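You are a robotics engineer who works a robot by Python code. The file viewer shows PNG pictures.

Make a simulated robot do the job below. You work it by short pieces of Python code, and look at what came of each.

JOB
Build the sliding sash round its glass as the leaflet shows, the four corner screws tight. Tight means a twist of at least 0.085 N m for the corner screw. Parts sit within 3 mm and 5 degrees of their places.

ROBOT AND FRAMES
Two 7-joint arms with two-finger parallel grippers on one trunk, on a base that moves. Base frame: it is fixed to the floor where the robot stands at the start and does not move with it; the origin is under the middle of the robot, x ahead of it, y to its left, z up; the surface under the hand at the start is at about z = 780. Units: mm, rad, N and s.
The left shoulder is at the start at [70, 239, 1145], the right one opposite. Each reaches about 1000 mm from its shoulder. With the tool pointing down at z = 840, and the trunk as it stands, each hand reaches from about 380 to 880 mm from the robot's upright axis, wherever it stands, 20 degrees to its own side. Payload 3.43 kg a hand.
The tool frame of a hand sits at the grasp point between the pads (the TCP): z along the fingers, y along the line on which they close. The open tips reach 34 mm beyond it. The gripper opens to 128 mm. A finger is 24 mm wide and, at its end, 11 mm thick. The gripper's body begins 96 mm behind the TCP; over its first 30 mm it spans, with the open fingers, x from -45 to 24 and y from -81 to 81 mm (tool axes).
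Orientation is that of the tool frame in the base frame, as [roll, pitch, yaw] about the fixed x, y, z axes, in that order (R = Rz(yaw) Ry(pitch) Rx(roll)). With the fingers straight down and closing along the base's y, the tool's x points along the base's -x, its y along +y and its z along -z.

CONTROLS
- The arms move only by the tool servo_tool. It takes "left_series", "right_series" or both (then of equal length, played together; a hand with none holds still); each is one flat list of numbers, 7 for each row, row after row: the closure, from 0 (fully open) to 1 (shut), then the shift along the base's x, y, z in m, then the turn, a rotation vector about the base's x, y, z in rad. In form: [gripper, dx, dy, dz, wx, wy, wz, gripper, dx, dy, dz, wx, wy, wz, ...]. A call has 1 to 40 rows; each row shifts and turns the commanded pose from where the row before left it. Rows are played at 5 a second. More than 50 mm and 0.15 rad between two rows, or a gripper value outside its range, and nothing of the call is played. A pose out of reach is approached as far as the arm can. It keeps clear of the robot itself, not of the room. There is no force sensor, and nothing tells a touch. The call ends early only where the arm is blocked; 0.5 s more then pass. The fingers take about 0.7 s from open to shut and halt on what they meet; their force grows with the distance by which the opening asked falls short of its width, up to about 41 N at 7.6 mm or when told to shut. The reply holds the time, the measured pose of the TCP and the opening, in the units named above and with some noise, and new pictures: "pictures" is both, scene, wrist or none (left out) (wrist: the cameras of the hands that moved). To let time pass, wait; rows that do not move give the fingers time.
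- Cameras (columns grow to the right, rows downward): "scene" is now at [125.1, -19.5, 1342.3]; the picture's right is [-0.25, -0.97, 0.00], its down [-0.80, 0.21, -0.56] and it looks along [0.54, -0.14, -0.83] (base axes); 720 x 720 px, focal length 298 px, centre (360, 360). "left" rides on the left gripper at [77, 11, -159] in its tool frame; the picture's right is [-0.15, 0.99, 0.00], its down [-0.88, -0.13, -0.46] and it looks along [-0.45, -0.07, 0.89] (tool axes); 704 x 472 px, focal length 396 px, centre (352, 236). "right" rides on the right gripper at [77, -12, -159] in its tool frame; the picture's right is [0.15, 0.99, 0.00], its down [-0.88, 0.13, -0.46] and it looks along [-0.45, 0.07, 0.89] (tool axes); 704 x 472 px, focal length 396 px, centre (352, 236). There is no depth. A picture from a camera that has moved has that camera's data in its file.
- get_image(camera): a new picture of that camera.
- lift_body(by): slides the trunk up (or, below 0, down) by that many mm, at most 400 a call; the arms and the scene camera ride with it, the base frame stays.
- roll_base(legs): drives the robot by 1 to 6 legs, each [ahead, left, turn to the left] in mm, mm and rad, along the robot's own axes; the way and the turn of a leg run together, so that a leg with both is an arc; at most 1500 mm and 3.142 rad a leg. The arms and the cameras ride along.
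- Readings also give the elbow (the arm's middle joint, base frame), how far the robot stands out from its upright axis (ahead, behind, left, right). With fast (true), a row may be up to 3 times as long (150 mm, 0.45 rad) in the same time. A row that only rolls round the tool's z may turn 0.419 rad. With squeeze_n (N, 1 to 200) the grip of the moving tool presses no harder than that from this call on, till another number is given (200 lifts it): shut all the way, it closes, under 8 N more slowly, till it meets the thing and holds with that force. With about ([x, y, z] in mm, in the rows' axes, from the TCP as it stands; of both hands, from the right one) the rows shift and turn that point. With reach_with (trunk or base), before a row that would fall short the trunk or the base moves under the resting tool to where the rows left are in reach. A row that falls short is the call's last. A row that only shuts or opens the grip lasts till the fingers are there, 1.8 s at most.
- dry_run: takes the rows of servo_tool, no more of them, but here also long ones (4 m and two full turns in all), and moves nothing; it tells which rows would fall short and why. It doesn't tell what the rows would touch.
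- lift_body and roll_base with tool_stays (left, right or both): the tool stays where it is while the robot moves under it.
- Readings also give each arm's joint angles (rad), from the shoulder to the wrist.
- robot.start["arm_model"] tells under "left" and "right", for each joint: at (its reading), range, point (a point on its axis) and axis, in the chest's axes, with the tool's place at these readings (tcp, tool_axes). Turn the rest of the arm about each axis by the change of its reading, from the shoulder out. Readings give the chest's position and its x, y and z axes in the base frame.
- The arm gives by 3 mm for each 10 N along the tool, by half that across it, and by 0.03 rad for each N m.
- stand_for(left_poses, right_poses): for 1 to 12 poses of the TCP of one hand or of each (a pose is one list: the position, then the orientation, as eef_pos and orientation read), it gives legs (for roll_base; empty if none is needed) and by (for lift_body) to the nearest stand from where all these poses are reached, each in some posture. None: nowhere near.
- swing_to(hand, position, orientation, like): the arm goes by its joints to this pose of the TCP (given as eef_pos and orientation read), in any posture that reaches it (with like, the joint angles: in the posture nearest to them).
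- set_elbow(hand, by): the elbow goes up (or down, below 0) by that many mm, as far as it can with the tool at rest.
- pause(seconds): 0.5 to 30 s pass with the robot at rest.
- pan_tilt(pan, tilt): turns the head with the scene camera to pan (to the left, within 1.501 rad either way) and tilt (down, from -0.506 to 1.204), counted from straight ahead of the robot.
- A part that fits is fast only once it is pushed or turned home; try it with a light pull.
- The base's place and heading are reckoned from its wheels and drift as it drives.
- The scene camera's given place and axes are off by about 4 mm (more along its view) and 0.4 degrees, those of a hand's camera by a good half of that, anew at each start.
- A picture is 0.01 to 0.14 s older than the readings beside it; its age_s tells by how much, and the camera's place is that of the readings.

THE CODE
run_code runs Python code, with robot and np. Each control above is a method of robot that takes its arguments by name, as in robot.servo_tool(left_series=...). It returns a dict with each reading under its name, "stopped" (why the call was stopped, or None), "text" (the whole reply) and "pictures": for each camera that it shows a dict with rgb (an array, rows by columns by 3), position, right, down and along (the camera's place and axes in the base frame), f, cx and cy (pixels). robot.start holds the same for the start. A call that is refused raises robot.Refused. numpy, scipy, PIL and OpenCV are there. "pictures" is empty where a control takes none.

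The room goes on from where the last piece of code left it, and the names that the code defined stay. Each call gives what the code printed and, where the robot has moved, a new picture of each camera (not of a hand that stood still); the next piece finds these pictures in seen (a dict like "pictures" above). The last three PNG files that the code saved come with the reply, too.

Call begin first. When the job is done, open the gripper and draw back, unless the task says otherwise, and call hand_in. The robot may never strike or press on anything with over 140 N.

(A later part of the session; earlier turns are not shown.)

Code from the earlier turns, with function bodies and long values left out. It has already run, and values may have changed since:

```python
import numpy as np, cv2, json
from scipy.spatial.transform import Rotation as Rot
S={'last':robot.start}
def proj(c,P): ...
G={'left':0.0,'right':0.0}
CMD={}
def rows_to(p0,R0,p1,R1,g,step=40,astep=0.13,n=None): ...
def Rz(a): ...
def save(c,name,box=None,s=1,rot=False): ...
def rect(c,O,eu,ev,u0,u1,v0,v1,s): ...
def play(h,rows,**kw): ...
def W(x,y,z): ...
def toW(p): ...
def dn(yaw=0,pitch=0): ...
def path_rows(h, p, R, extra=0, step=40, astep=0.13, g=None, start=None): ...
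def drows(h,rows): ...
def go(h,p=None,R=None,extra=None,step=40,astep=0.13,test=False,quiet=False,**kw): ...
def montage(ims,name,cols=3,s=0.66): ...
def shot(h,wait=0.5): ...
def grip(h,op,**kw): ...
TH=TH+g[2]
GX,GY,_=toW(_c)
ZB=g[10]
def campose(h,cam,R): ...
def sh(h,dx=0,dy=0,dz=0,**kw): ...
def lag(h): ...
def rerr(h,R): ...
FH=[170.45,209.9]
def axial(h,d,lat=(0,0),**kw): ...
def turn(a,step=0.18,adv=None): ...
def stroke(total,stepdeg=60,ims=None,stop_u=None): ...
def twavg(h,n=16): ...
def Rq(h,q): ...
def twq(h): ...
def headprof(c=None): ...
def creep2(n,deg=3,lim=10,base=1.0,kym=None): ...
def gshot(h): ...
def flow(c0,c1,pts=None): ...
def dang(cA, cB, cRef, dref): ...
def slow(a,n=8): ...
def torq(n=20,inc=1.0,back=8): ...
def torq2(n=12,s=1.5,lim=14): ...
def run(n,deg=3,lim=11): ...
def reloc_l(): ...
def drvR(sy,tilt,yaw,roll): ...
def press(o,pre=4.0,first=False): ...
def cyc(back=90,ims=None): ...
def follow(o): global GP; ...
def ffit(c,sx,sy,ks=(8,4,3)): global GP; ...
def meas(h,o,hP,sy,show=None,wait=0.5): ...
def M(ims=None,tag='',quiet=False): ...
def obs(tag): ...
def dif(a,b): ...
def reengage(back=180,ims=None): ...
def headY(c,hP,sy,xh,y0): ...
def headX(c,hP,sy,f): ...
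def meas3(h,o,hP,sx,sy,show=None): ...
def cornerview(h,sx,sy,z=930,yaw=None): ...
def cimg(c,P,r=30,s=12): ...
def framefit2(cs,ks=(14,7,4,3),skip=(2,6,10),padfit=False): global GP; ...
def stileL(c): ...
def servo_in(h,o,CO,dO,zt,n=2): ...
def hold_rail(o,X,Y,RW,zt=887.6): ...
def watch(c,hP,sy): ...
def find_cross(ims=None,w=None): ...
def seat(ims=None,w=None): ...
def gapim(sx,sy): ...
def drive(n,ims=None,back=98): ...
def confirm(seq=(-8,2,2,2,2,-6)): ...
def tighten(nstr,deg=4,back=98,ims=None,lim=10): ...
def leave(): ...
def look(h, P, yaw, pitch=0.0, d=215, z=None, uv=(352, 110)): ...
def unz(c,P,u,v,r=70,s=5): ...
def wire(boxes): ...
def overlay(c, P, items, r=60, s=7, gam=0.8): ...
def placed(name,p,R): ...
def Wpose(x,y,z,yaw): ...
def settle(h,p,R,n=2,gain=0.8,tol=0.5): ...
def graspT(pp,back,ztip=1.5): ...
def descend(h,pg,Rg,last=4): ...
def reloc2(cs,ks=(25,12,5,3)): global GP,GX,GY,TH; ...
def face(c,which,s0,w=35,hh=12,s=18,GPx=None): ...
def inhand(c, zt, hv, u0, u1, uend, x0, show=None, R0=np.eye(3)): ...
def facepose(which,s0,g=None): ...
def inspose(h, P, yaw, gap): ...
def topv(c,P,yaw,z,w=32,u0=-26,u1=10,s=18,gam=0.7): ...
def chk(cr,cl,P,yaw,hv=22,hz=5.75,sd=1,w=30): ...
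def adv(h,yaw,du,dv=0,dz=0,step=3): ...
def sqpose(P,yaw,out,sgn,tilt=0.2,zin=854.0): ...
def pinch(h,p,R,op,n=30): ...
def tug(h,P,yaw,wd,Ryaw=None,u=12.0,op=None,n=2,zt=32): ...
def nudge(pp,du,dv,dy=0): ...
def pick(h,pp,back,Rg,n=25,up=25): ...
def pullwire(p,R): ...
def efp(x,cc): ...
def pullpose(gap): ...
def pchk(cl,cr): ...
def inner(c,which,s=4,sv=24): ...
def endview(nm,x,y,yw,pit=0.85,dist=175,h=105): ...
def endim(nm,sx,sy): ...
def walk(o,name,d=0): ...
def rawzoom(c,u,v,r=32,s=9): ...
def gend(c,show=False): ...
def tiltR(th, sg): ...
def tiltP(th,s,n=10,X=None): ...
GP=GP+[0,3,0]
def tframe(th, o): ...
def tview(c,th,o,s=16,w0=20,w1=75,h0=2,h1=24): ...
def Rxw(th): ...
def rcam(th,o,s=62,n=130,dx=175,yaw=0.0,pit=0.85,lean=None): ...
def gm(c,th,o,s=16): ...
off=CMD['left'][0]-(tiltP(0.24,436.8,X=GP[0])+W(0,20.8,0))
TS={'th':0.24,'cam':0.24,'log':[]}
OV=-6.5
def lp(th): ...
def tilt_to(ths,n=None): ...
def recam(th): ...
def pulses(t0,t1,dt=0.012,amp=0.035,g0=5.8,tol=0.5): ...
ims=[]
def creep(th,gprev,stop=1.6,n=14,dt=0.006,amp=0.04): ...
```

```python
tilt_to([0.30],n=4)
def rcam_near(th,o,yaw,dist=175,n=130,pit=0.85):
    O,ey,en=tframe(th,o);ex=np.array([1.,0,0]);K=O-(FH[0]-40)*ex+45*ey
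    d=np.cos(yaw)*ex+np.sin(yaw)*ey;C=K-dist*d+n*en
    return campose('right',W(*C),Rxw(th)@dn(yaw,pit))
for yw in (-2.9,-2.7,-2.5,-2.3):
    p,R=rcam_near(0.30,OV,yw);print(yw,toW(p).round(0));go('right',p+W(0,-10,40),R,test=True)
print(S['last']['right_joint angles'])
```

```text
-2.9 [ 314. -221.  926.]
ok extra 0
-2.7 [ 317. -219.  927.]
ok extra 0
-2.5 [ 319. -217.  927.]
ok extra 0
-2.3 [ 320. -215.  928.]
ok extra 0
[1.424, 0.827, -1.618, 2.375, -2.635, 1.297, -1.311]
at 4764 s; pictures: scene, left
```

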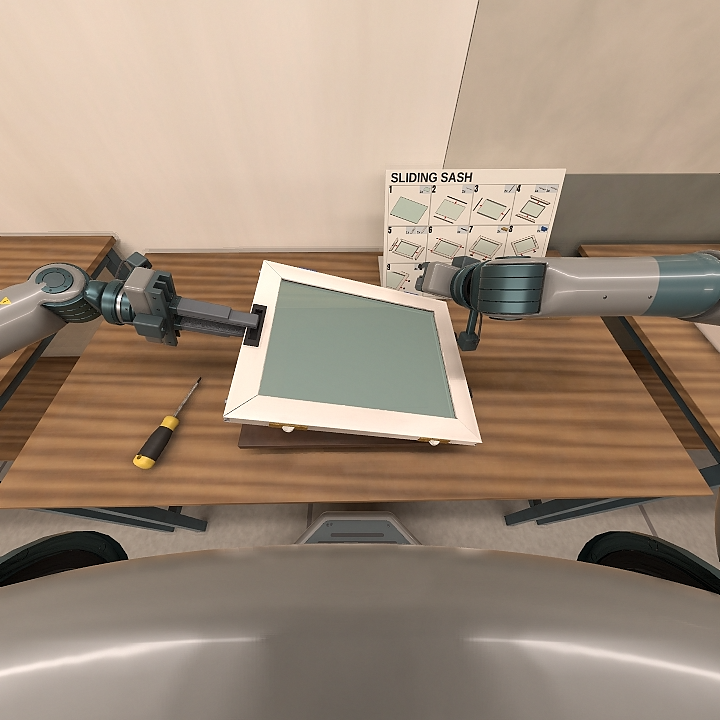

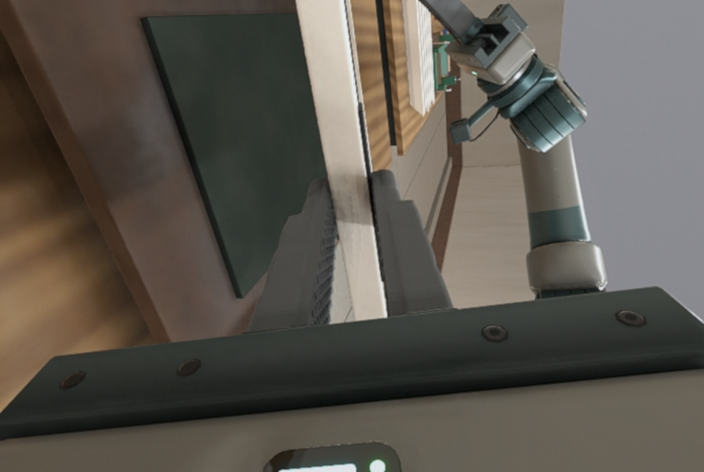

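```python
sh('right',0,-15,50)
p,R=rcam_near(0.30,OV,-2.9)
go('right',p+W(0,-15,50),R,extra=0);go('right',p,R,extra=0)
def tviewn(c,th,o,s=16,w0=15,w1=85,h0=-4,h1=30):
    O,ey,en=tframe(th,o);return rect(c,W(*(O-[FH[0]-40,0,0])),W(*-ey),W(*en),-w1,-w0,h0,h1,s)
cn=shot('right',1);save(tviewn(cn,0.30,OV),'t.png')
```

```text
right at [ 510.  -298.   999.2] err [-1.9 -1.6  0.9] [-0.001  0.003  0.006] open 0.0 t 4767.2
right W [ 312.2 -237.3  976.2] err [-2.2 -1.6 -0.1] [0.    0.003 0.004] q [ 1.65  0.82 -1.73  2.09 -0.79  1.7   0.88] t 4773.0
right W [ 312.6 -222.3  926.2] err [-1.8 -1.5 -0.1] [0.002 0.005 0.004] q [ 1.56  0.78 -1.76  2.07 -0.88  1.64  0.87] t 4773.9
at 4775 s; pictures: scene, right, t.png
```

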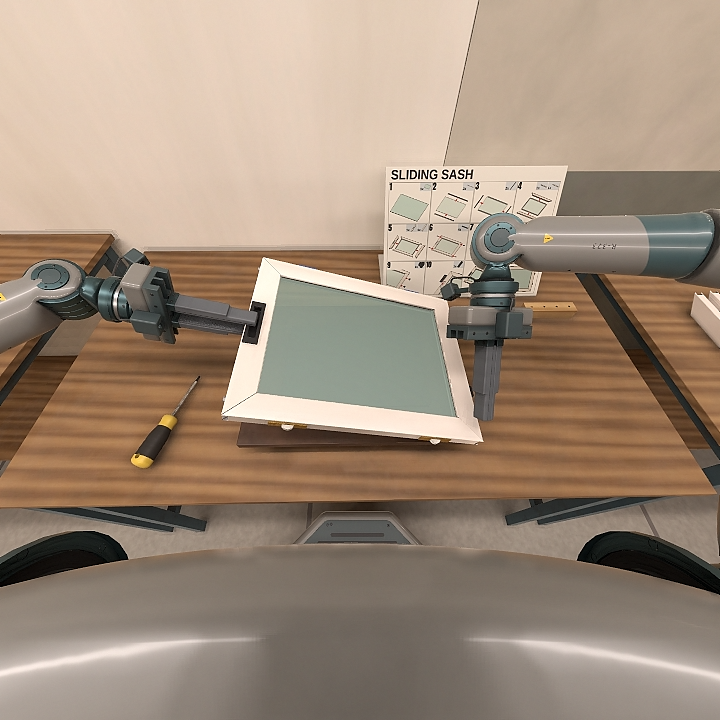

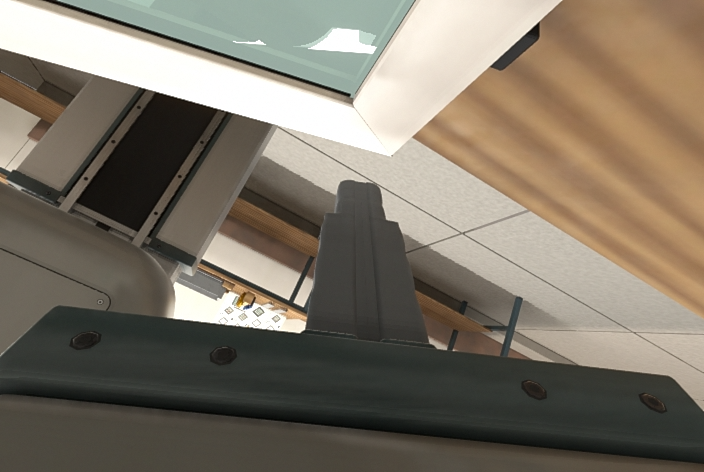

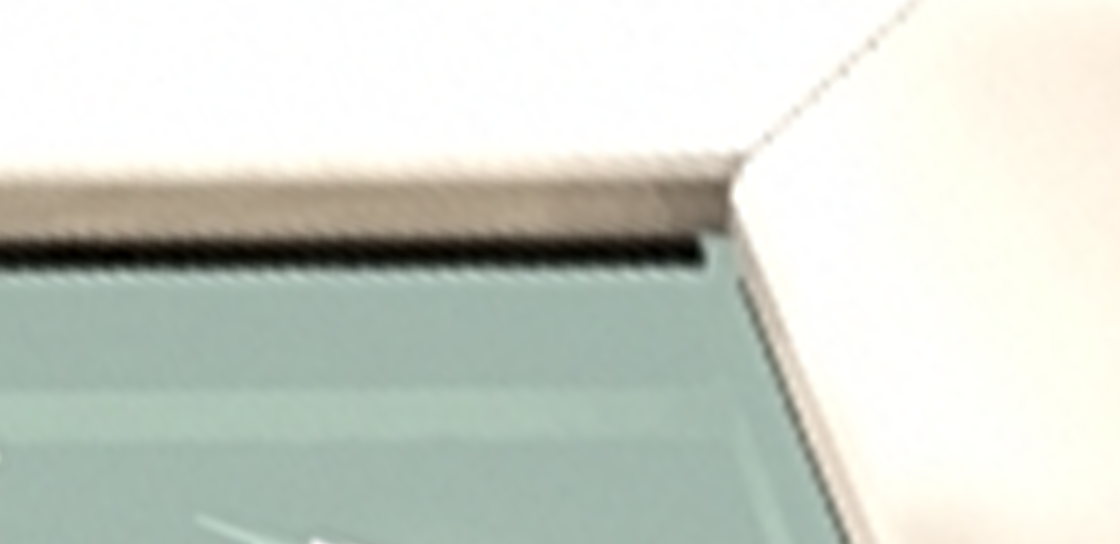

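```python
CN=[shot('right',0.5) for i in range(3)]
sh('right',0,-15,50,quiet=True)
p,R=rcam(0.30,OV,s=85)
go('right',p+W(0,-15,50),R,extra=0);go('right',p,R,extra=0);TS['cam']=0.28
CF=[shot('right',0.5) for i in range(3)]
def prof(im,x0=200,x1=520):
    g=im.astype(float).mean(2);out=[]
    for x in range(x0,x1,40):
        col=g[:,x:x+40].mean(1);r=col.argmin();out.append(col[r-110:r+50])
    return np.mean(out,0)
pn=np.mean([prof(tviewn(c,0.30,OV)) for c in CN],0);pf=np.mean([prof(tview(c,0.30,OV,s=16,w0=15,w1=85,h0=-4,h1=30)) for c in CF],0)
def edges(pp):
    face=pp[60:85].mean();blk=pp.min();gl=pp[145:160].mean();top=pp[:15].mean()
    def cross(a,b,l):
        for i in range(a,b):
            if (pp[i]-l)*(pp[i+1]-l)<=0: return (i+(l-pp[i])/(pp[i+1]-pp[i]))/16
    return cross(5,70,(top+face)/2),cross(85,110,(face+blk)/2),cross(110,150,(gl+blk)/2),face,blk,gl
print('near',np.round(edges(pn),2));print('far',np.round(edges(pf),2))
for c in (CN[0],CF[0]):
    O,ey,en=tframe(0.30,OV);d=toW(c['position'])-O;print(d[0],d@ey,d@en)
a=gm(CF[0],0.30,OV);print(a[:3])
montage([tviewn(CN[0],0.30,OV),a[3]],'t.png',cols=1,s=1)
```

```text
right W [ 564.3 -172.7  995.3] err [-0.2 -0.2 -0.6] [-0.003  0.002  0.009] q [ 1.54  0.84 -1.58  2.4  -2.48  1.34 -1.36] t 4785.5
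right W [ 562.1 -160.   945.3] err [-2.5 -2.5 -0.6] [-0.003  0.003  0.005] q [ 1.46  0.8  -1.64  2.38 -2.62  1.35 -1.31] t 4786.4
near [  2.04   5.91   7.72 153.8    9.6  168.54]
far [  2.63   6.17   7.51 158.69   4.47 128.68]
37.428653871622714 86.2910701889143 130.2520861962086
-46.99927966492129 81.79422273018486 130.3709818401322
(np.float64(1.679568479643379), np.float64(37.64104966577162), np.float64(13.75))
at 4788 s; pictures: scene, right, t.png
```

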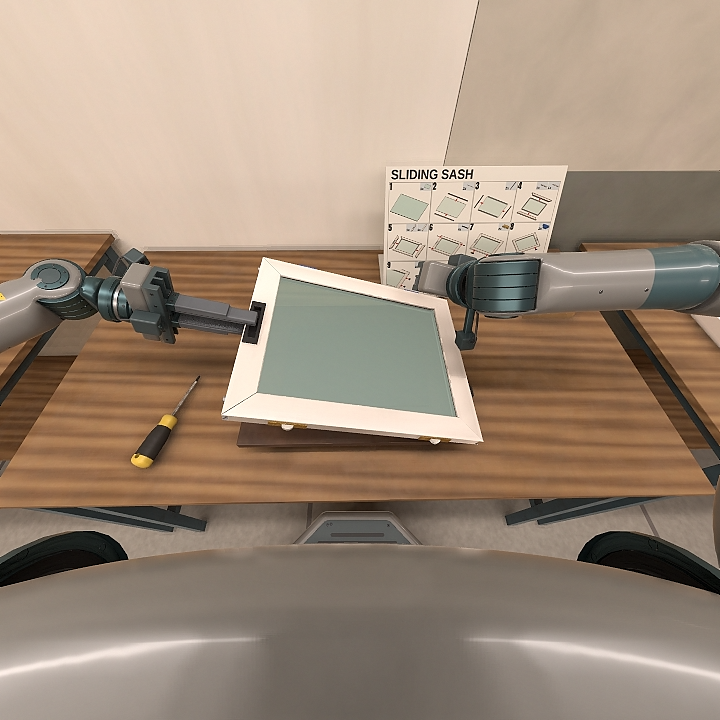

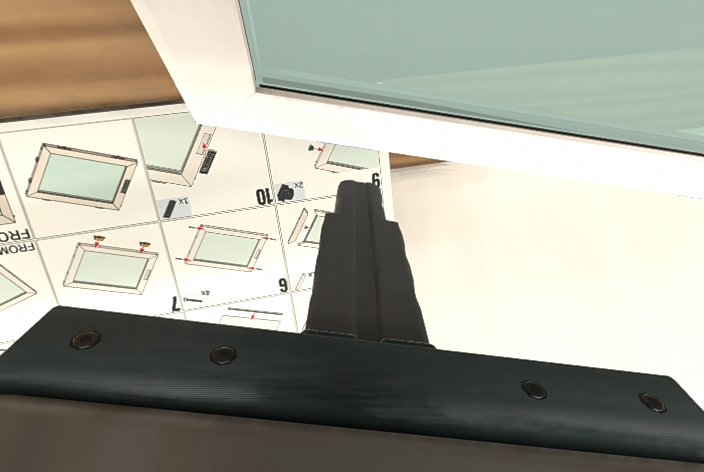

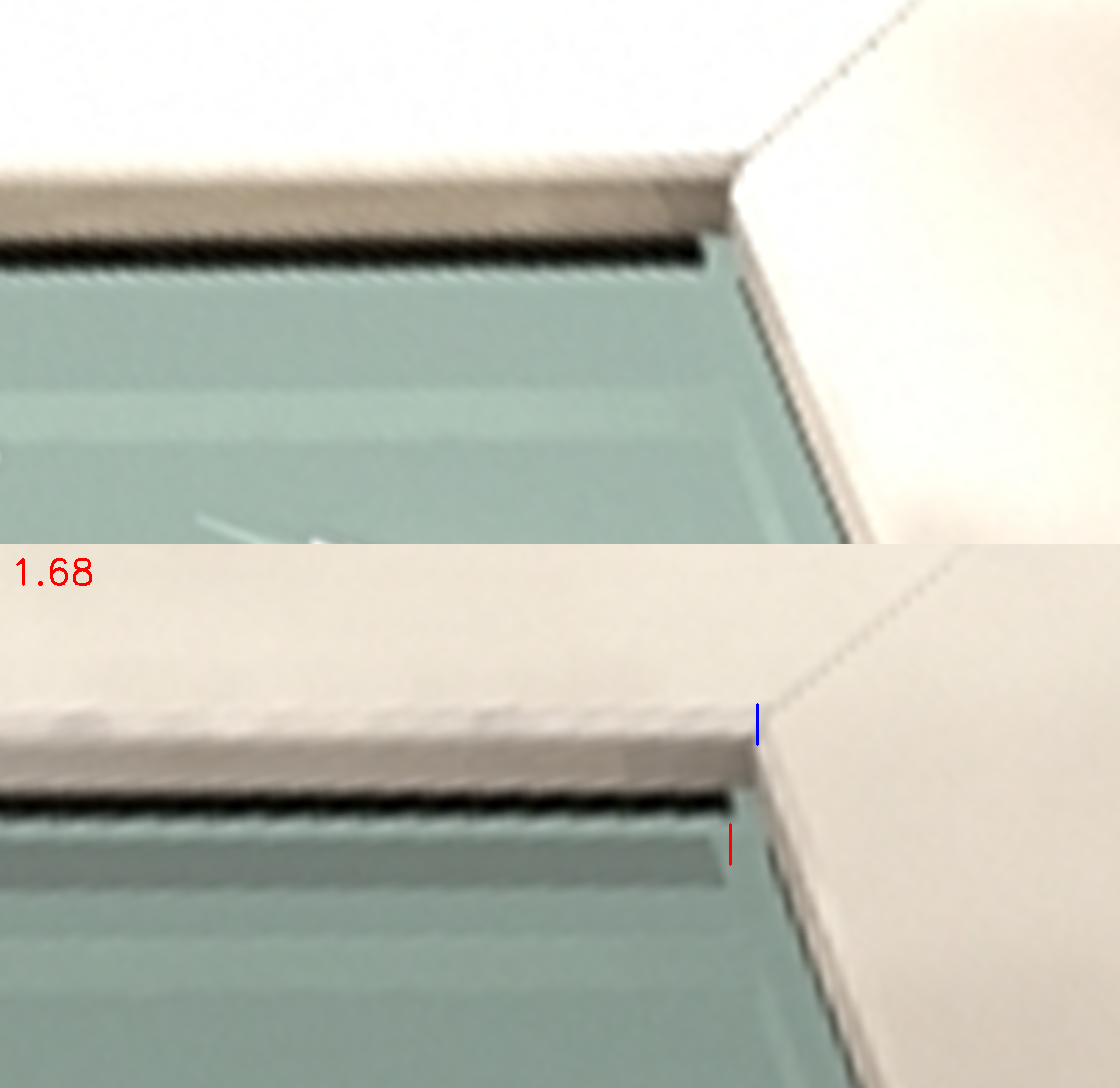

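```python
import types
fs=[(v.__code__.co_filename,k) for k,v in list(globals().items()) if isinstance(v,types.FunctionType) and v.__code__.co_filename.startswith('code')]
fs.sort(key=lambda a:int(a[0][4:]))
print(' '.join('%s:%s'%(a[4:],b) for a,b in fs))
```

```text
2:Rm 2:eul 2:ray 2:onz 2:proj 2:tri 3:upd 3:pose 3:sync 3:rows_to 3:flat 3:Rz 3:Ry 3:Rx 3:down 3:dry 3:img 3:save 5:rect 8:camto 11:play 11:mv 12:ortho 13:W 13:toW 13:dn 14:fk 14:chest 15:path_rows 15:drows 15:go 20:onplane 21:swing 24:lookat 24:montage 26:gmask 26:cal 26:lineres 26:rectedges 26:model 27:collect 27:resid 28:undist 28:redist 28:resid2 29:shiftcam 29:resid3 30:pshift 31:camat 32:shot 32:edgepts 32:mvec 32:toolcam 32:handmask 32:grip 34:rv 34:vcam 34:model2 34:vres 35:vpose 35:jig 36:f 36:prism 36:box 36:fitobj 36:drawseg 37:zoom 37:fn 39:lift 44:campose 46:side 47:rot 47:sh 49:same 51:lipfit 52:both 52:lag 52:depth 54:gask 55:rerr 55:trim 61:glass2 63:goto_vis 66:far_depth 66:fn_ 69:both_to 69:turnboth 74:resync 75:relmove 75:pick_shallow 76:G2W 77:glassfit 90:trap 90:railef 95:barpose 95:barrel 95:pad_only 95:gaskets_ef 97:xyint 98:roll 98:reloc 100:pick_bar 103:padonly 103:padsides 104:tiltY 105:tcp_for 118:survey 118:frame_ef 121:rect_ef 122:stile_ef 122:measH 124:measH2 131:measP 134:reps 136:outer_ef 138:uz 141:mark 142:blk_ef 143:headpos 145:holeP 146:fr_edges 146:cyl_edges 146:holefit 146:screw_ef 147:measS 148:stepS 149:feed 150:track 150:feed2 153:head_err 155:turn_about 163:to_head 164:take_screw 165:reloc_r 165:framefit 175:corners 175:look_corner 177:pic 179:four 181:toolortho 181:rollz 182:drv_axis 182:drv_ef 183:pick_drv 187:align_R 187:drv_in 188:tcam 188:drv_tool 190:shaft_ef 190:fing_ef 193:names 195:strip 195:grid_strip 196:fe_top 196:_meas0 198:fmt 199:rollD 199:twist 200:mitre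 200:meas2 201:axial 203:turn 204:stroke 214:twavg 216:Rq 217:twq 219:headprof 219:creep2 221:gshot 221:flow 221:dang 223:slow 225:torq 226:torq2 226:run 230:reloc_l 231:drvR 232:press 235:cyc 237:follow 239:meas 239:M 239:ffit 240:obs 240:dif 242:reengage 243:headY 248:meas3 248:headX 254:cornerview 255:cimg 257:framefit2 261:stileL 268:servo_in 271:hold_rail 274:watch 277:find_cross 278:seat 278:gapim 284:drive 286:confirm 290:tighten 292:leave 298:look 306:unz 307:wire 307:overlay 307:placed 307:Wpose 307:settle 307:graspT 308:descend 315:reloc2 316:face 317:inhand 317:facepose 317:inspose 320:topv 322:chk 323:adv 332:sqpose 333:pinch 337:tug 343:nudge 343:pick 380:pullwire 382:efp 383:pullpose 383:pchk 392:inner 393:endview 393:endim 394:walk 394:v_ 396:rawzoom 397:gend 398:tiltR 398:tiltP 406:tframe 406:tview 409:Rxw 409:rcam 410:gm 413:lp 413:tilt_to 413:recam 413:pulses 415:creep 416:rcam_near 417:tviewn 418:prof 418:edges
at 4788 s; pictures: none, as the robot has not moved
```

```python
def sashR(th,ph):  # roll th about X (left side up), pitch ph (far edge up); W axes
    return Rot.from_rotvec([th,0,0]).as_matrix()@Rot.from_rotvec([0,-ph,0]).as_matrix()
def handon(h,C,th,ph,m,sg=1,L=17.7):
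    # C: centre of the sash's underside (W); m: tool's tilt against the sash
    Q=sashR(th,ph);ex,ey,en=Q.T;s=1 if h=='left' else -1;T=19.7 if h=='left' else 18.0
    E=np.array(C,float)+s*FH[1]*ey;z=-s*np.cos(m)*ey-np.sin(m)*en;u=-s*np.sin(m)*ey+np.cos(m)*en
    w=(T+L*np.sin(m))/np.cos(m);p=E+(L-34.7)*z+0.5*w*u;x=sg*ex
    return W(*p),Rz(TH)@np.stack([x,np.cross(z,x),z],1)
def sashC(th,o):
    O,ey,en=tframe(th,o);return O+FH[1]*ey
p,R=handon('left',sashC(0.30,-6),0.30,0,0);print(toW(p),toW(CMD['left'][0]),np.abs(R-CMD['left'][1]).max())
C1=sashC(0.08,-25)
def chain(h,poses,start=None,extra=0):
    rows=[];st=CMD[h] if start is None else start
    for i,(p,R) in enumerate(poses):
        r,_=path_rows(h,p,R,extra if i==0 else 0,start=st);rows+=r;st=(p,R)
    return drows(h,rows)
CU=np.array([GP[0],GY-23,ZB+150])
for sg in (1,-1):
    pg,Rg=handon('right',C1,0.08,0,0.32,sg);print(sg,toW(pg))
    for e in (0,1,-1):
        try: print(e,chain('right',[(pg+W(0,-60,90),Rg),(pg,Rg),handon('right',CU,0,0,0,sg),handon('right',CU,0,0.7,0,sg)],extra=e)[:300])
        except Exception as ex: print(e,ex)
print(chain('left',[handon('left',C1,0.08,0,0.16),handon('left',CU,0,0,0),handon('left',CU,0,0.7,0)]))
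```

```text
[437.9038 187.5018 976.1794] [438.5843 187.2394 977.0901] 2.220446049250313e-16
1 [ 437.9038 -259.6282  853.5606]
0 right hand would fall short: row 12, 13, 14, 15, 16, 17, 21, 22, 23, 24, 25, 26, 33, 34, 35, 36 (row 12: joint 3, 7 at its end (1 is at the shoulder); short by 8.0 mm and 0.105 rad; another posture of the arm reaches the last pose; with reach_with the robot looks for a place from which the rows are 
1 every row is in reach
-1 right hand would fall short: row 6, 7, 8, 9, 10, 11, 12, 13, 14, 17, 18, 19, 20, 21, 22, 23, 24, 25, 26, 27, 28 (row 6: joint 5, 7 at its end (1 is at the shoulder); short by 6.0 mm and 0.192 rad; another posture of the arm reaches the last pose; with reach_with the robot looks for a place from whic
-1 [ 437.9038 -259.6282  853.5606]
0 every row is in reach
1 every row is in reach
-1 right hand would fall short: row 9, 10, 11, 12, 13, 14, 15, 16, 17, 18, 19, 20, 21, 22, 23, 24, 25, 26, 27, 28, 29, 30 (row 9: joint 3, 5, 7 at its end (1 is at the shoulder); short by 11.0 mm and 0.262 rad; another posture of the arm reaches the last pose; with reach_with the robot looks for a plac
every row is in reach
at 4790 s; pictures: scene
```

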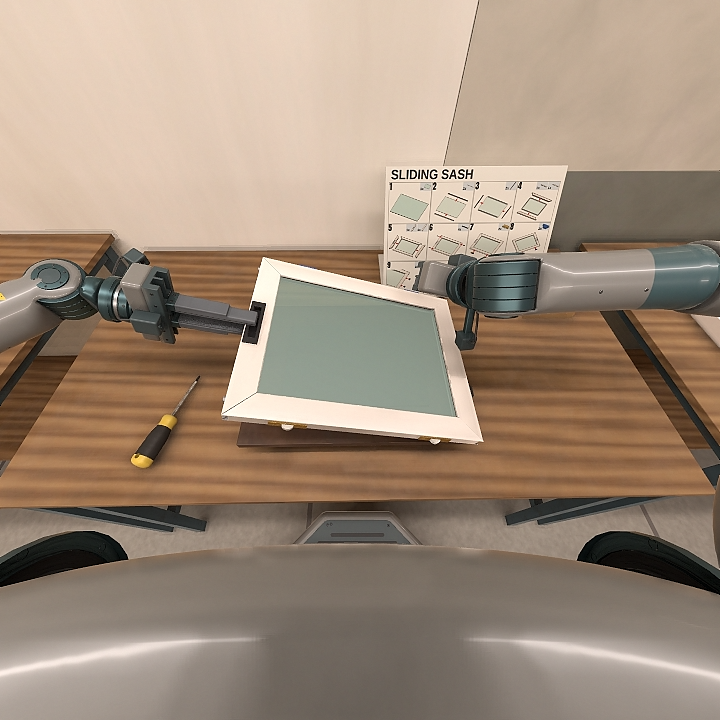

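```python
cs=CF+[shot('right',w) for w in (0.7,1.1,0.6)]
montage([tview(c,0.30,OV,s=6,w0=25,w1=290,h0=0,h1=22) for c in cs],'t.png',cols=1,s=1)
```

```text
at 4795 s; pictures: scene, t.png
```

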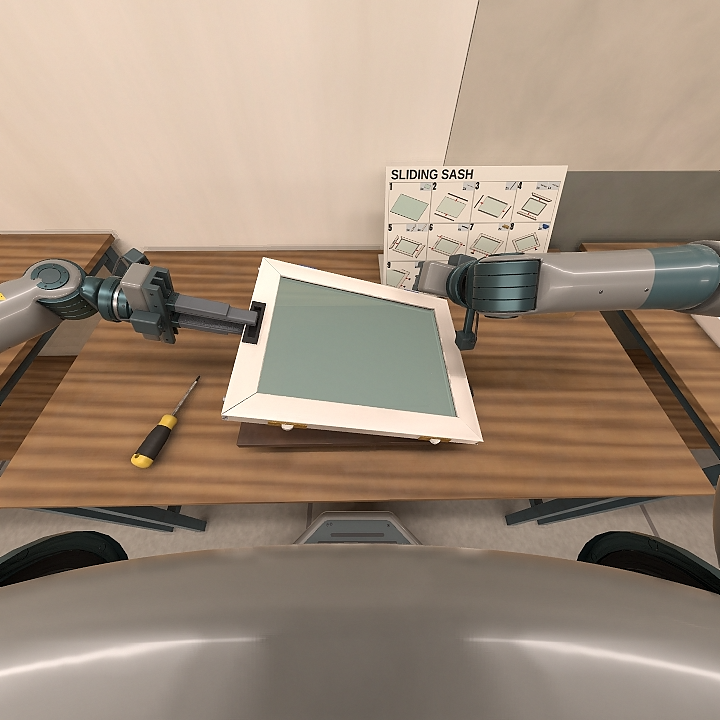

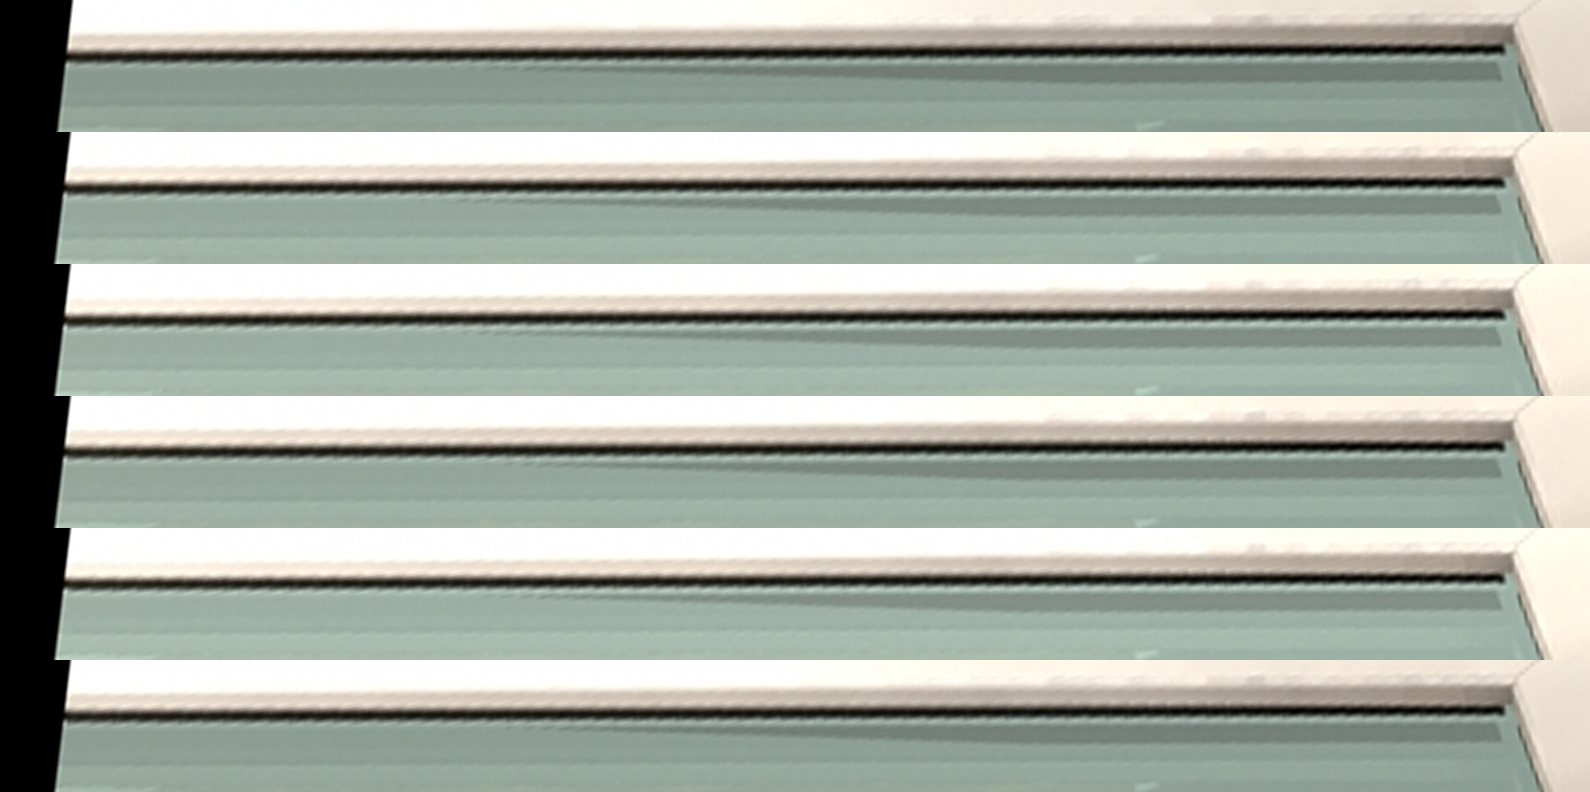

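```python
tilt_to([0.36],n=4);recam(0.36)
g0=np.mean([gm(shot('right',0.5),0.36,OV)[0] for i in range(3)]);print('g0',g0);ims=[]
for th in np.arange(0.396,0.44,0.004):
    tilt_to([th,th-0.04]);c=shot('right',0.5);a=gm(c,TS['th'],OV);ims.append(tview(c,TS['th'],OV,s=6,w0=25,w1=290,h0=0,h1=22))
    print('%.3f gap %.2f corner %.1f h %.1f'%(th,*a[:3]))
    if abs(a[0]-g0)>0.35: print('moved');break
montage(ims,'t2.png',cols=1,s=1);save(a[3],'t.png')
```

```text
g0 1.6556769791166275
0.396 gap 1.58 corner 38.6 h 14.0
0.400 gap 1.57 corner 38.6 h 13.8
0.404 gap 0.89 corner 38.6 h 14.0
moved
at 4806 s; pictures: scene, right, left, t2.png, t.png
```

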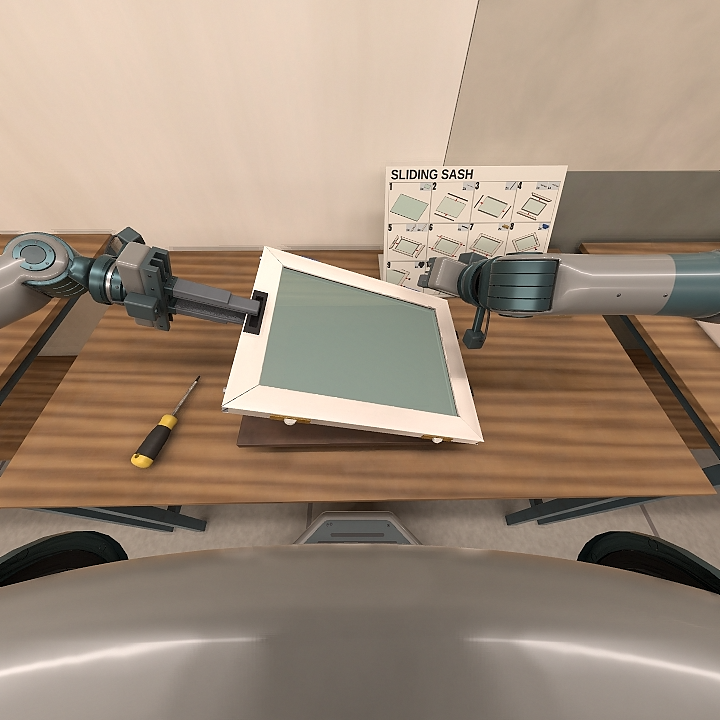

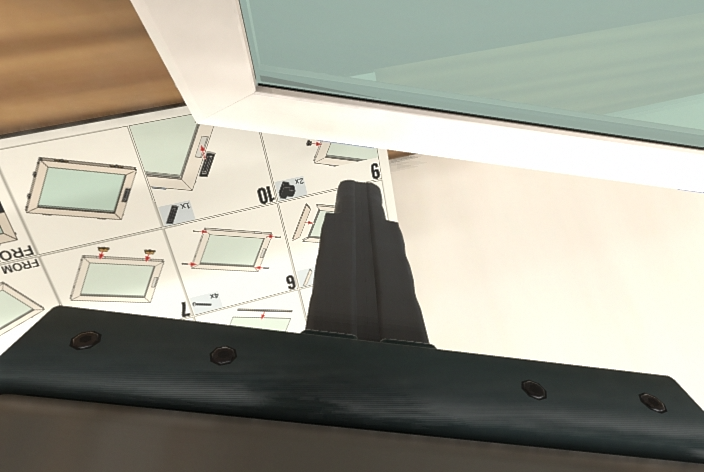

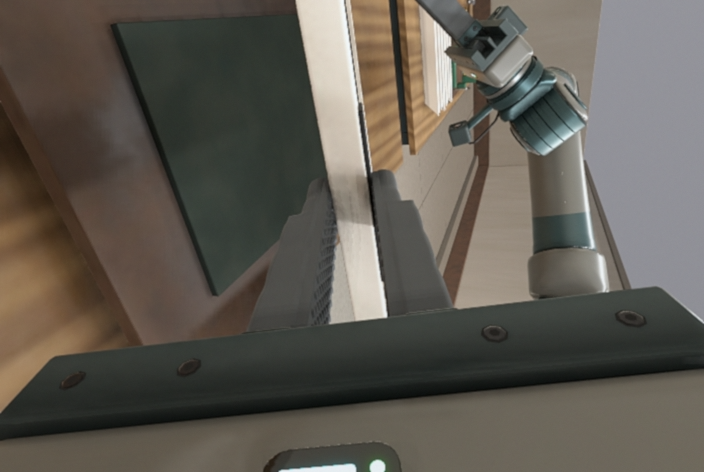

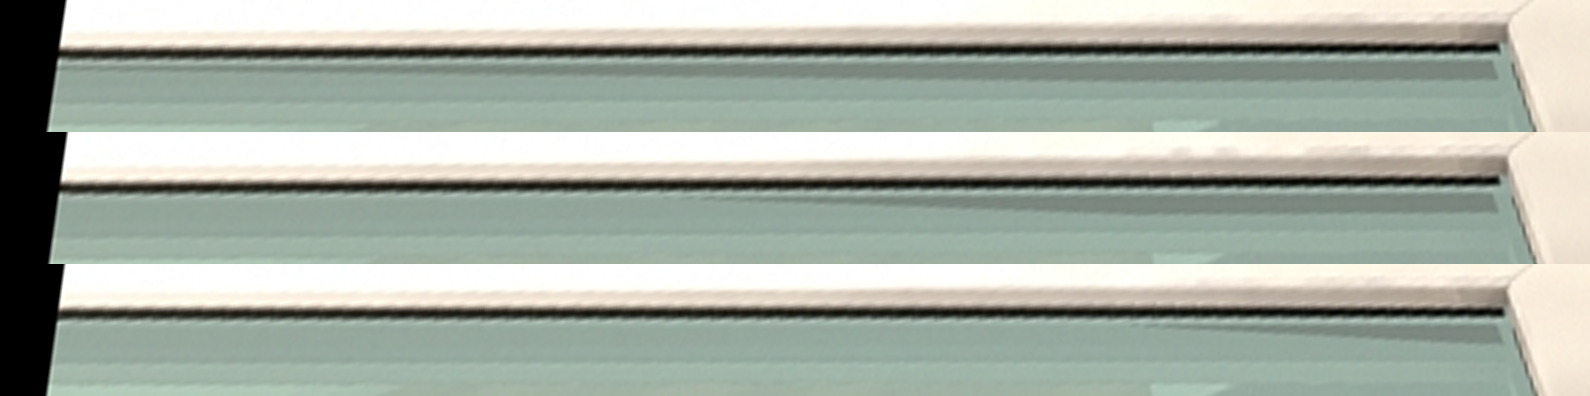

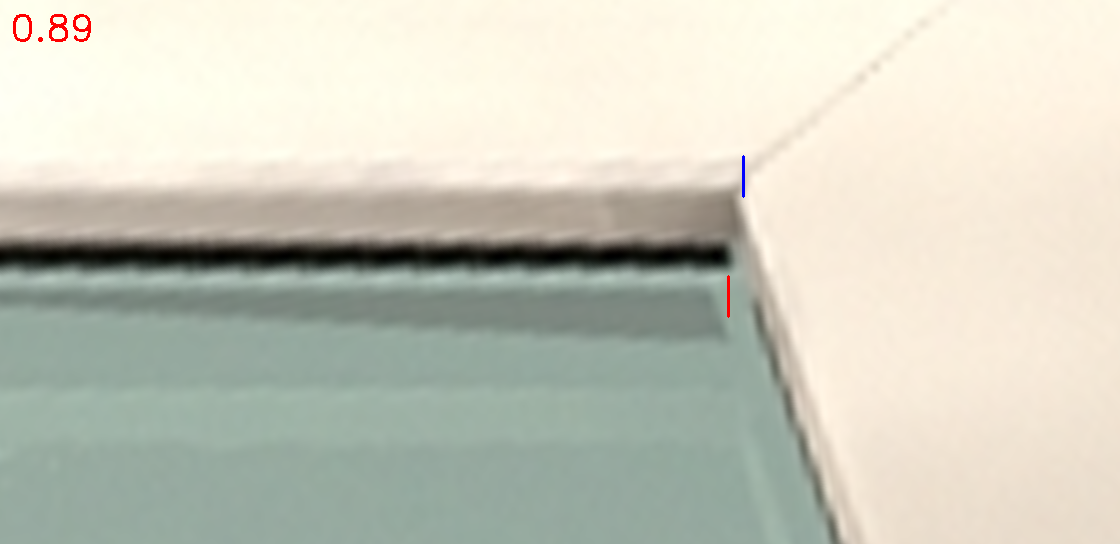

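```python
tilt_to([0.24],n=8)
sh('right',0,-25,60,quiet=True)
SG=-1
pg,Rg=handon('right',C1,0.08,0,0.32,SG)
go('right',W(470,-330,1010),Rg,extra=0)
def lmove(C,th,ph,m,step=2.5):
    p,R=handon('left',C,th,ph,m);return go('left',p+off,R,extra=0,step=step,astep=0.02)
lmove(sashC(0.24,-24),0.24,0,0,step=2)
grip('left',0,squeeze_n=22)
for th in (0.20,0.16,0.12,0.08):
    lmove(sashC(th,-24),th,0,0.24-th,step=4)
print(S['last']['left_opening'])
grip('right',44,squeeze_n=200)
```

```text
right W [ 468.7 -330.9 1008.7] err [-1.3 -0.9 -1.3] [ 0.002 -0.004 -0.   ] q [ 0.72  1.28 -0.75  1.78 -0.49  1.2  -3.01] t 4814.9
left W [438.2 176.3 947.2] err [-0.4 -0.9 -0.7] [ 0.007 -0.002 -0.001] q [ 0.7   1.22 -0.94  2.06 -0.62  0.81  0.16] t 4817.3
left W [439.  179.5 932.8] err [ 0.4 -1.1 -0. ] [-0.005  0.004  0.   ] q [ 0.66  1.21 -0.94  2.04 -0.6   0.82  0.1 ] t 4819.1
left W [438.2 182.5 918. ] err [-0.4 -0.9  0.4] [-0.007  0.004  0.   ] q [ 0.63  1.21 -0.94  2.01 -0.6   0.83  0.06] t 4820.2
left W [438.4 184.3 902.6] err [-0.2 -1.2  0.3] [-0.006  0.001 -0.002] q [ 0.61  1.2  -0.94  1.99 -0.6   0.83  0.03] t 4821.4
left W [438.7 186.3 886.7] err [ 0.1 -0.7 -0.3] [-0.006  0.001 -0.002] q [ 0.58  1.18 -0.94  1.96 -0.6   0.84 -0.  ] t 4822.8
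20.5
at 4823 s; pictures: scene, right, left
```

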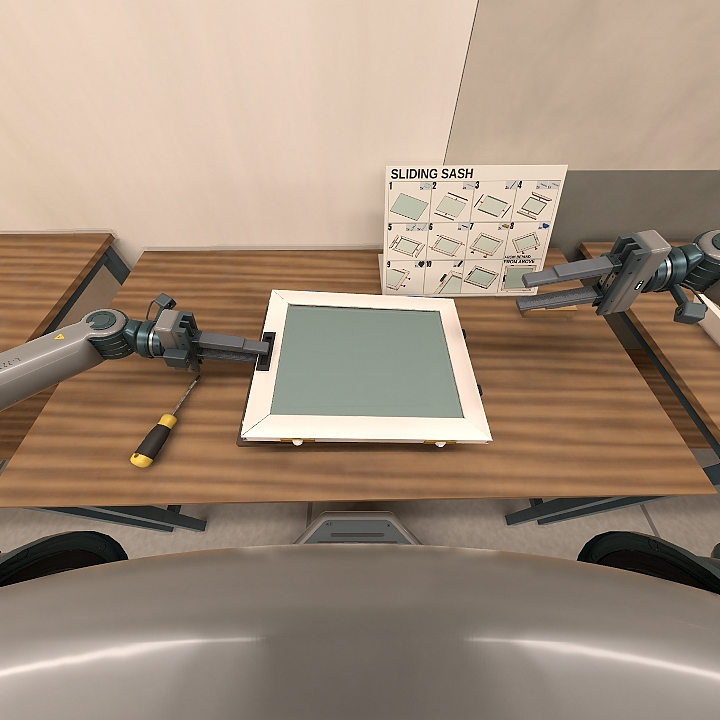

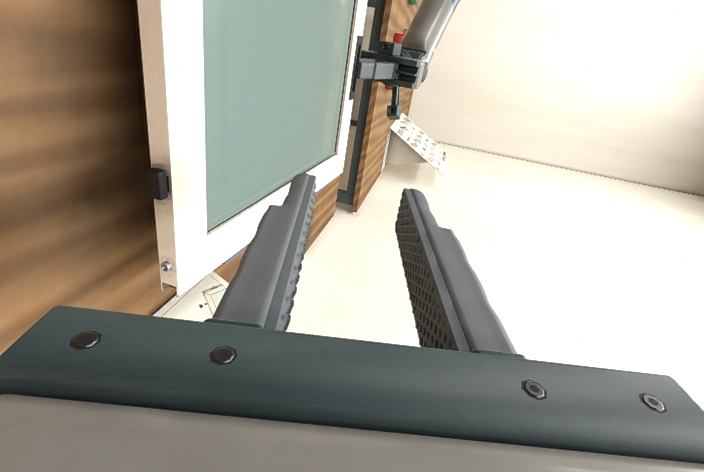

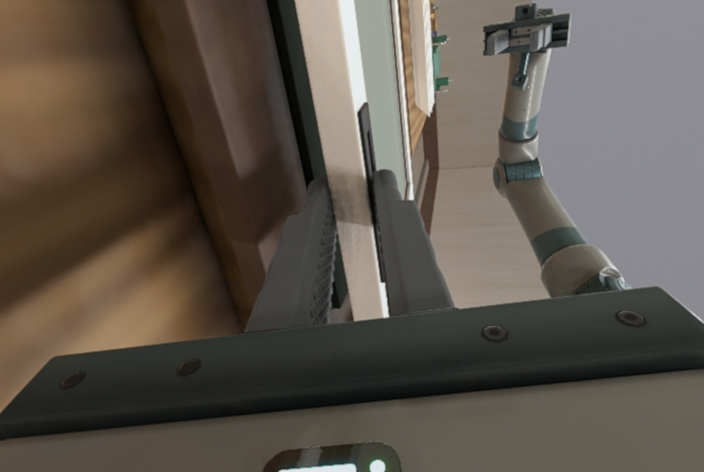

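```python
print([j['range'] for j in robot.start['arm_model']['right']['joints']] if 'joints' in robot.start['arm_model']['right'] else robot.start['arm_model']['right'])
C1=sashC(0.08,-24.5);pg,Rg=handon('right',C1,0.08,0,0.32,SG)
print(chain('right',[(pg+W(0,-45,20),Rg),(pg,Rg),handon('right',CU,0,0,0,SG),handon('right',CU,0,0.7,0,SG),handon('right',CU,0,-0.2,0,SG)]))
go('right',pg+W(0,-50,70),Rg,extra=0);go('right',pg+W(0,-45,14),Rg,extra=0,step=15)
def sashwire(c,C,th,ph=0):
    Q=sashR(th,ph);im=cv2.resize(c['rgb'],None,fx=2,fy=2,interpolation=cv2.INTER_CUBIC)
    def ln(a,b,col):
        P=np.array([W(*(C+Q@(np.array(a)*(1-t)+np.array(b)*t))) for t in np.linspace(0,1,30)])
        ok=(P-c['position'])@c['along']>30;q=proj(c,P[ok])*2
        for x,y in q:
            if abs(x)<3000 and abs(y)<3000: cv2.circle(im,(int(x),int(y)),2,col,-1)
    for z in (0,18):
        for s in (-1,1):
            ln([-FH[0],s*FH[1],z],[FH[0],s*FH[1],z],(255,0,0));ln([s*FH[0],-FH[1],z],[s*FH[0],FH[1],z],(255,0,0))
    for s in (-1,1): ln([-130,s*170,18],[130,s*170,18],(0,0,255));ln([s*130,-170,18],[s*130,170,18],(0,0,255))
    return im
cr=shot('right');save(sashwire(cr,C1,0.08),'t.png')
```

```text
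{'at': [1.63415, 1.05086, -1.1116, 2.03087, -1.29783, 2.01027, -2.09352], 'range': [[-1.15192, 2.96706], [-0.40143, 2.56563], [-2.56563, 2.56563], [0.03491, 2.51327], [-2.86234, 2.86234], [-2.00713, 2.00713], [-3.00197, 3.00197]], 'point': [[65.5, -162.2, 0.8], [65.5, -238.3, 0.8], [129.2, -349.9, 5.2], [302.2, -595.6, 31.6], [375.9, -530.0, 85.9], [478.6, -350.3, 183.7], [479.0, -350.4, 128.7]], 'axis': [[0.0, -1.0, 0.001], [0.0672, -0.001, -0.9977], [0.4957, -0.8678, 0.0342], [-0.4441, -0.2194, 0.8687], [0.4487, 0.7847, 0.4276], [-0.8665, 0.4991, -0.0066], [0.0069, -0.0012, -1.0]], 'slides': [False, False, False, False, False, False, False], 'tcp': [480.2, -350.6, -52.3], 'tool_axes': [[-1.0, -0.0003, -0.0069], [-0.0003, 1.0, -0.0012], [0.0069, -0.0012, -1.0]]}
every row is in reach
right W [ 433.9 -308.6  923.4] err [-4.1  0.6 -0.2] [ 0.003 -0.006 -0.003] q [ 0.28  1.14 -0.39  1.84 -0.68  1.2  -3.02] t 4826.4
right W [ 436.3 -304.5  864.8] err [-1.6 -0.4 -2.8] [ 0.001 -0.002 -0.001] q [ 0.18  0.98 -0.27  1.76 -0.84  1.3  -3.02] t 4827.6
at 4828 s; pictures: scene, right, t.png
```

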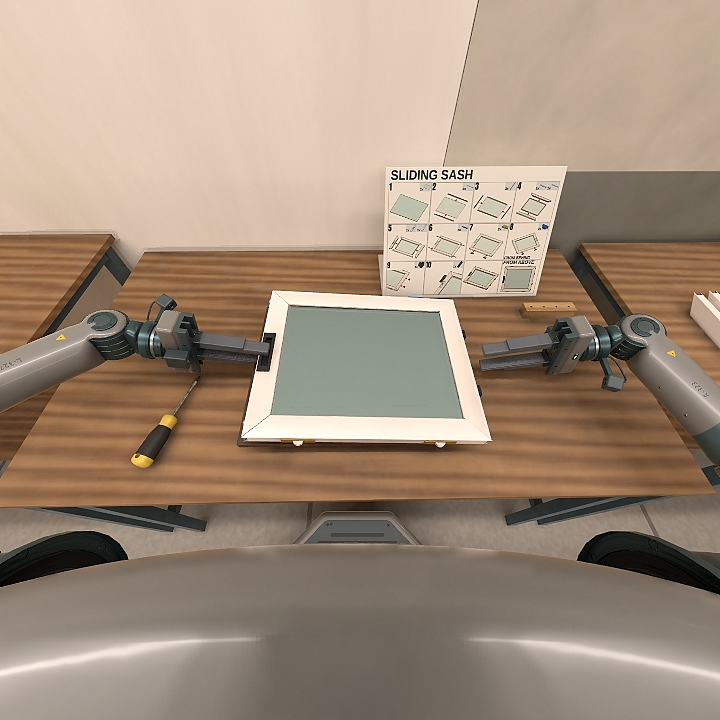

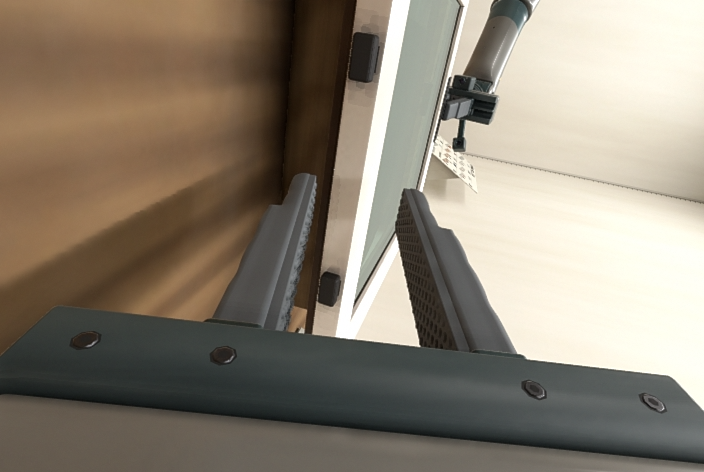

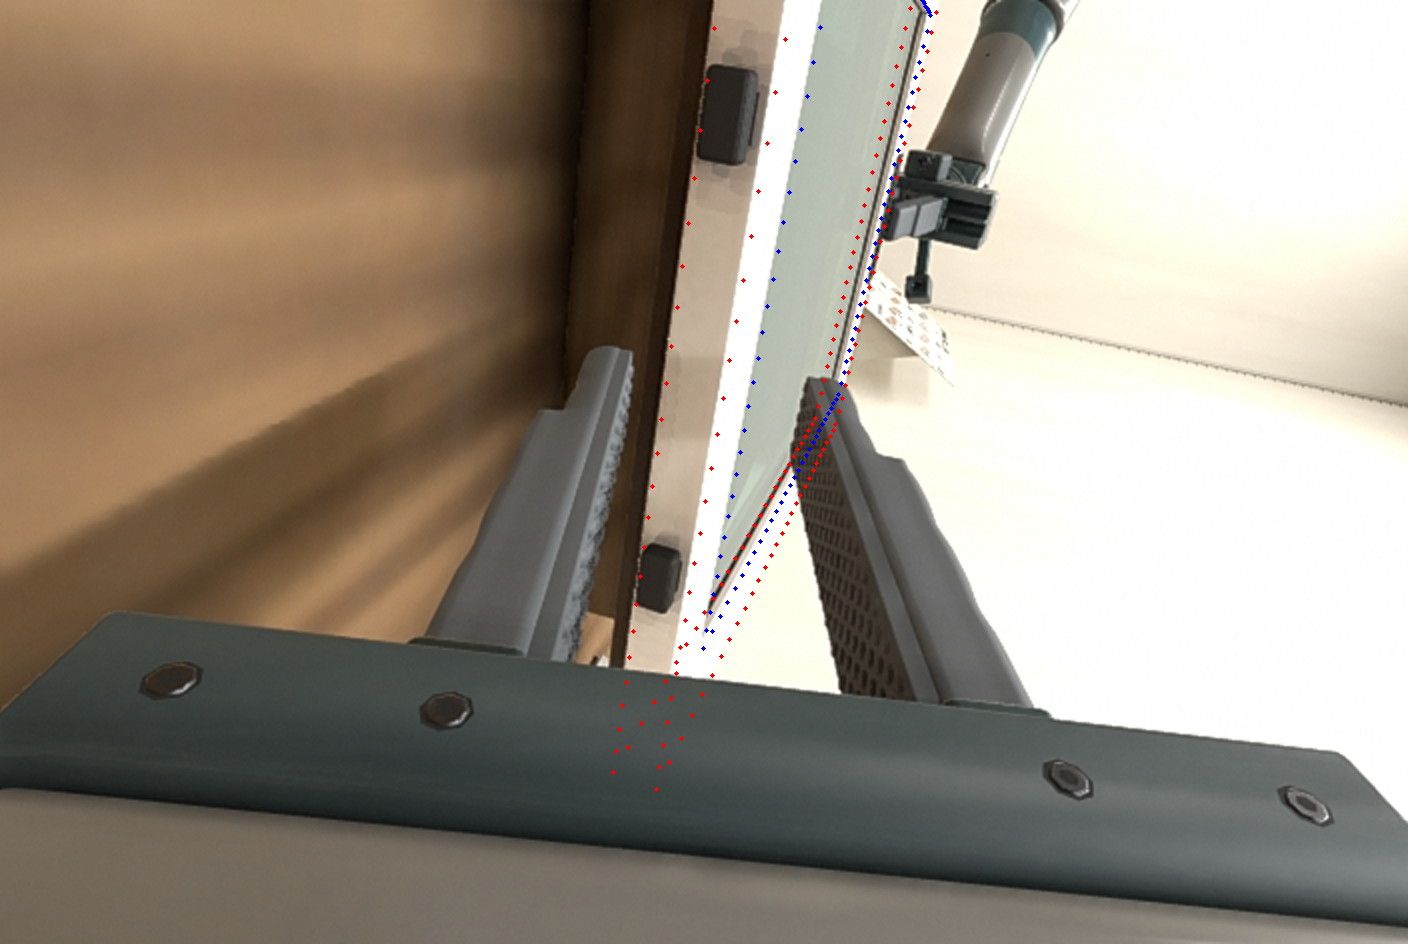

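```python
print(toW(S['last']['right_elbow']) if 'right_elbow' in S['last'] else S['last'].keys())
SG=1;pg,Rg=handon('right',C1,0.08,0,0.32,SG)
sh('right',0,-20,130)
p,R=CMD['right']
rows=[[G['right'],0,0,0,*(R[:,2]*np.pi/12)] for i in range(12)]
print(drows('right',rows))
r=play('right',rows[:2]);print(r['right_joint angles']);CMD['right']=(p,R@Rz(np.pi/6))
assert r['right_joint angles'][6]>-3.0
r=play('right',rows[2:]);CMD['right']=(p,R@Rz(np.pi));print(r['right_joint angles'],np.abs(CMD['right'][1]-Rg).max(),rerr('right',Rg))
print(chain('right',[(pg+W(0,-45,20),Rg),(pg,Rg),handon('right',CU,0,0,0,SG),handon('right',CU,0,0.7,0,SG),handon('right',CU,0,-0.2,0,SG)]))
go('right',pg+W(0,-50,70),Rg,extra=0);go('right',pg+W(0,-45,14),Rg,extra=0,step=15)
cr=shot('right');save(sashwire(cr,C1,0.08),'t.png')
```

```text
[ 100.6393 -605.9923  921.1   ]
right at [ 354.7 -413.1  997.1] err [-1.3 -0.7 -0.5] [-0.002 -0.    -0.002] open 43.6 t 4831.3
every row is in reach
[0.293, 1.129, -0.188, 1.874, -0.7, 1.302, -2.286]
[0.623, 1.344, -0.735, 1.876, -0.456, 1.141, 0.068] 1.1895459417928102e-16 [-0.0052 -0.      0.0024]
every row is in reach
right W [ 437.2 -310.4  921.5] err [-0.7 -1.2 -2.1] [-0.    -0.001  0.001] q [ 0.56  1.28 -0.82  1.83 -0.5   1.09 -0.06] t 4835.8
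right W [ 435.6 -306.3  867.5] err [-2.3 -2.2 -0.1] [-0.     0.     0.001] q [ 0.49  1.22 -0.84  1.77 -0.53  1.09 -0.15] t 4837.0
at 4838 s; pictures: scene, right, t.png
```

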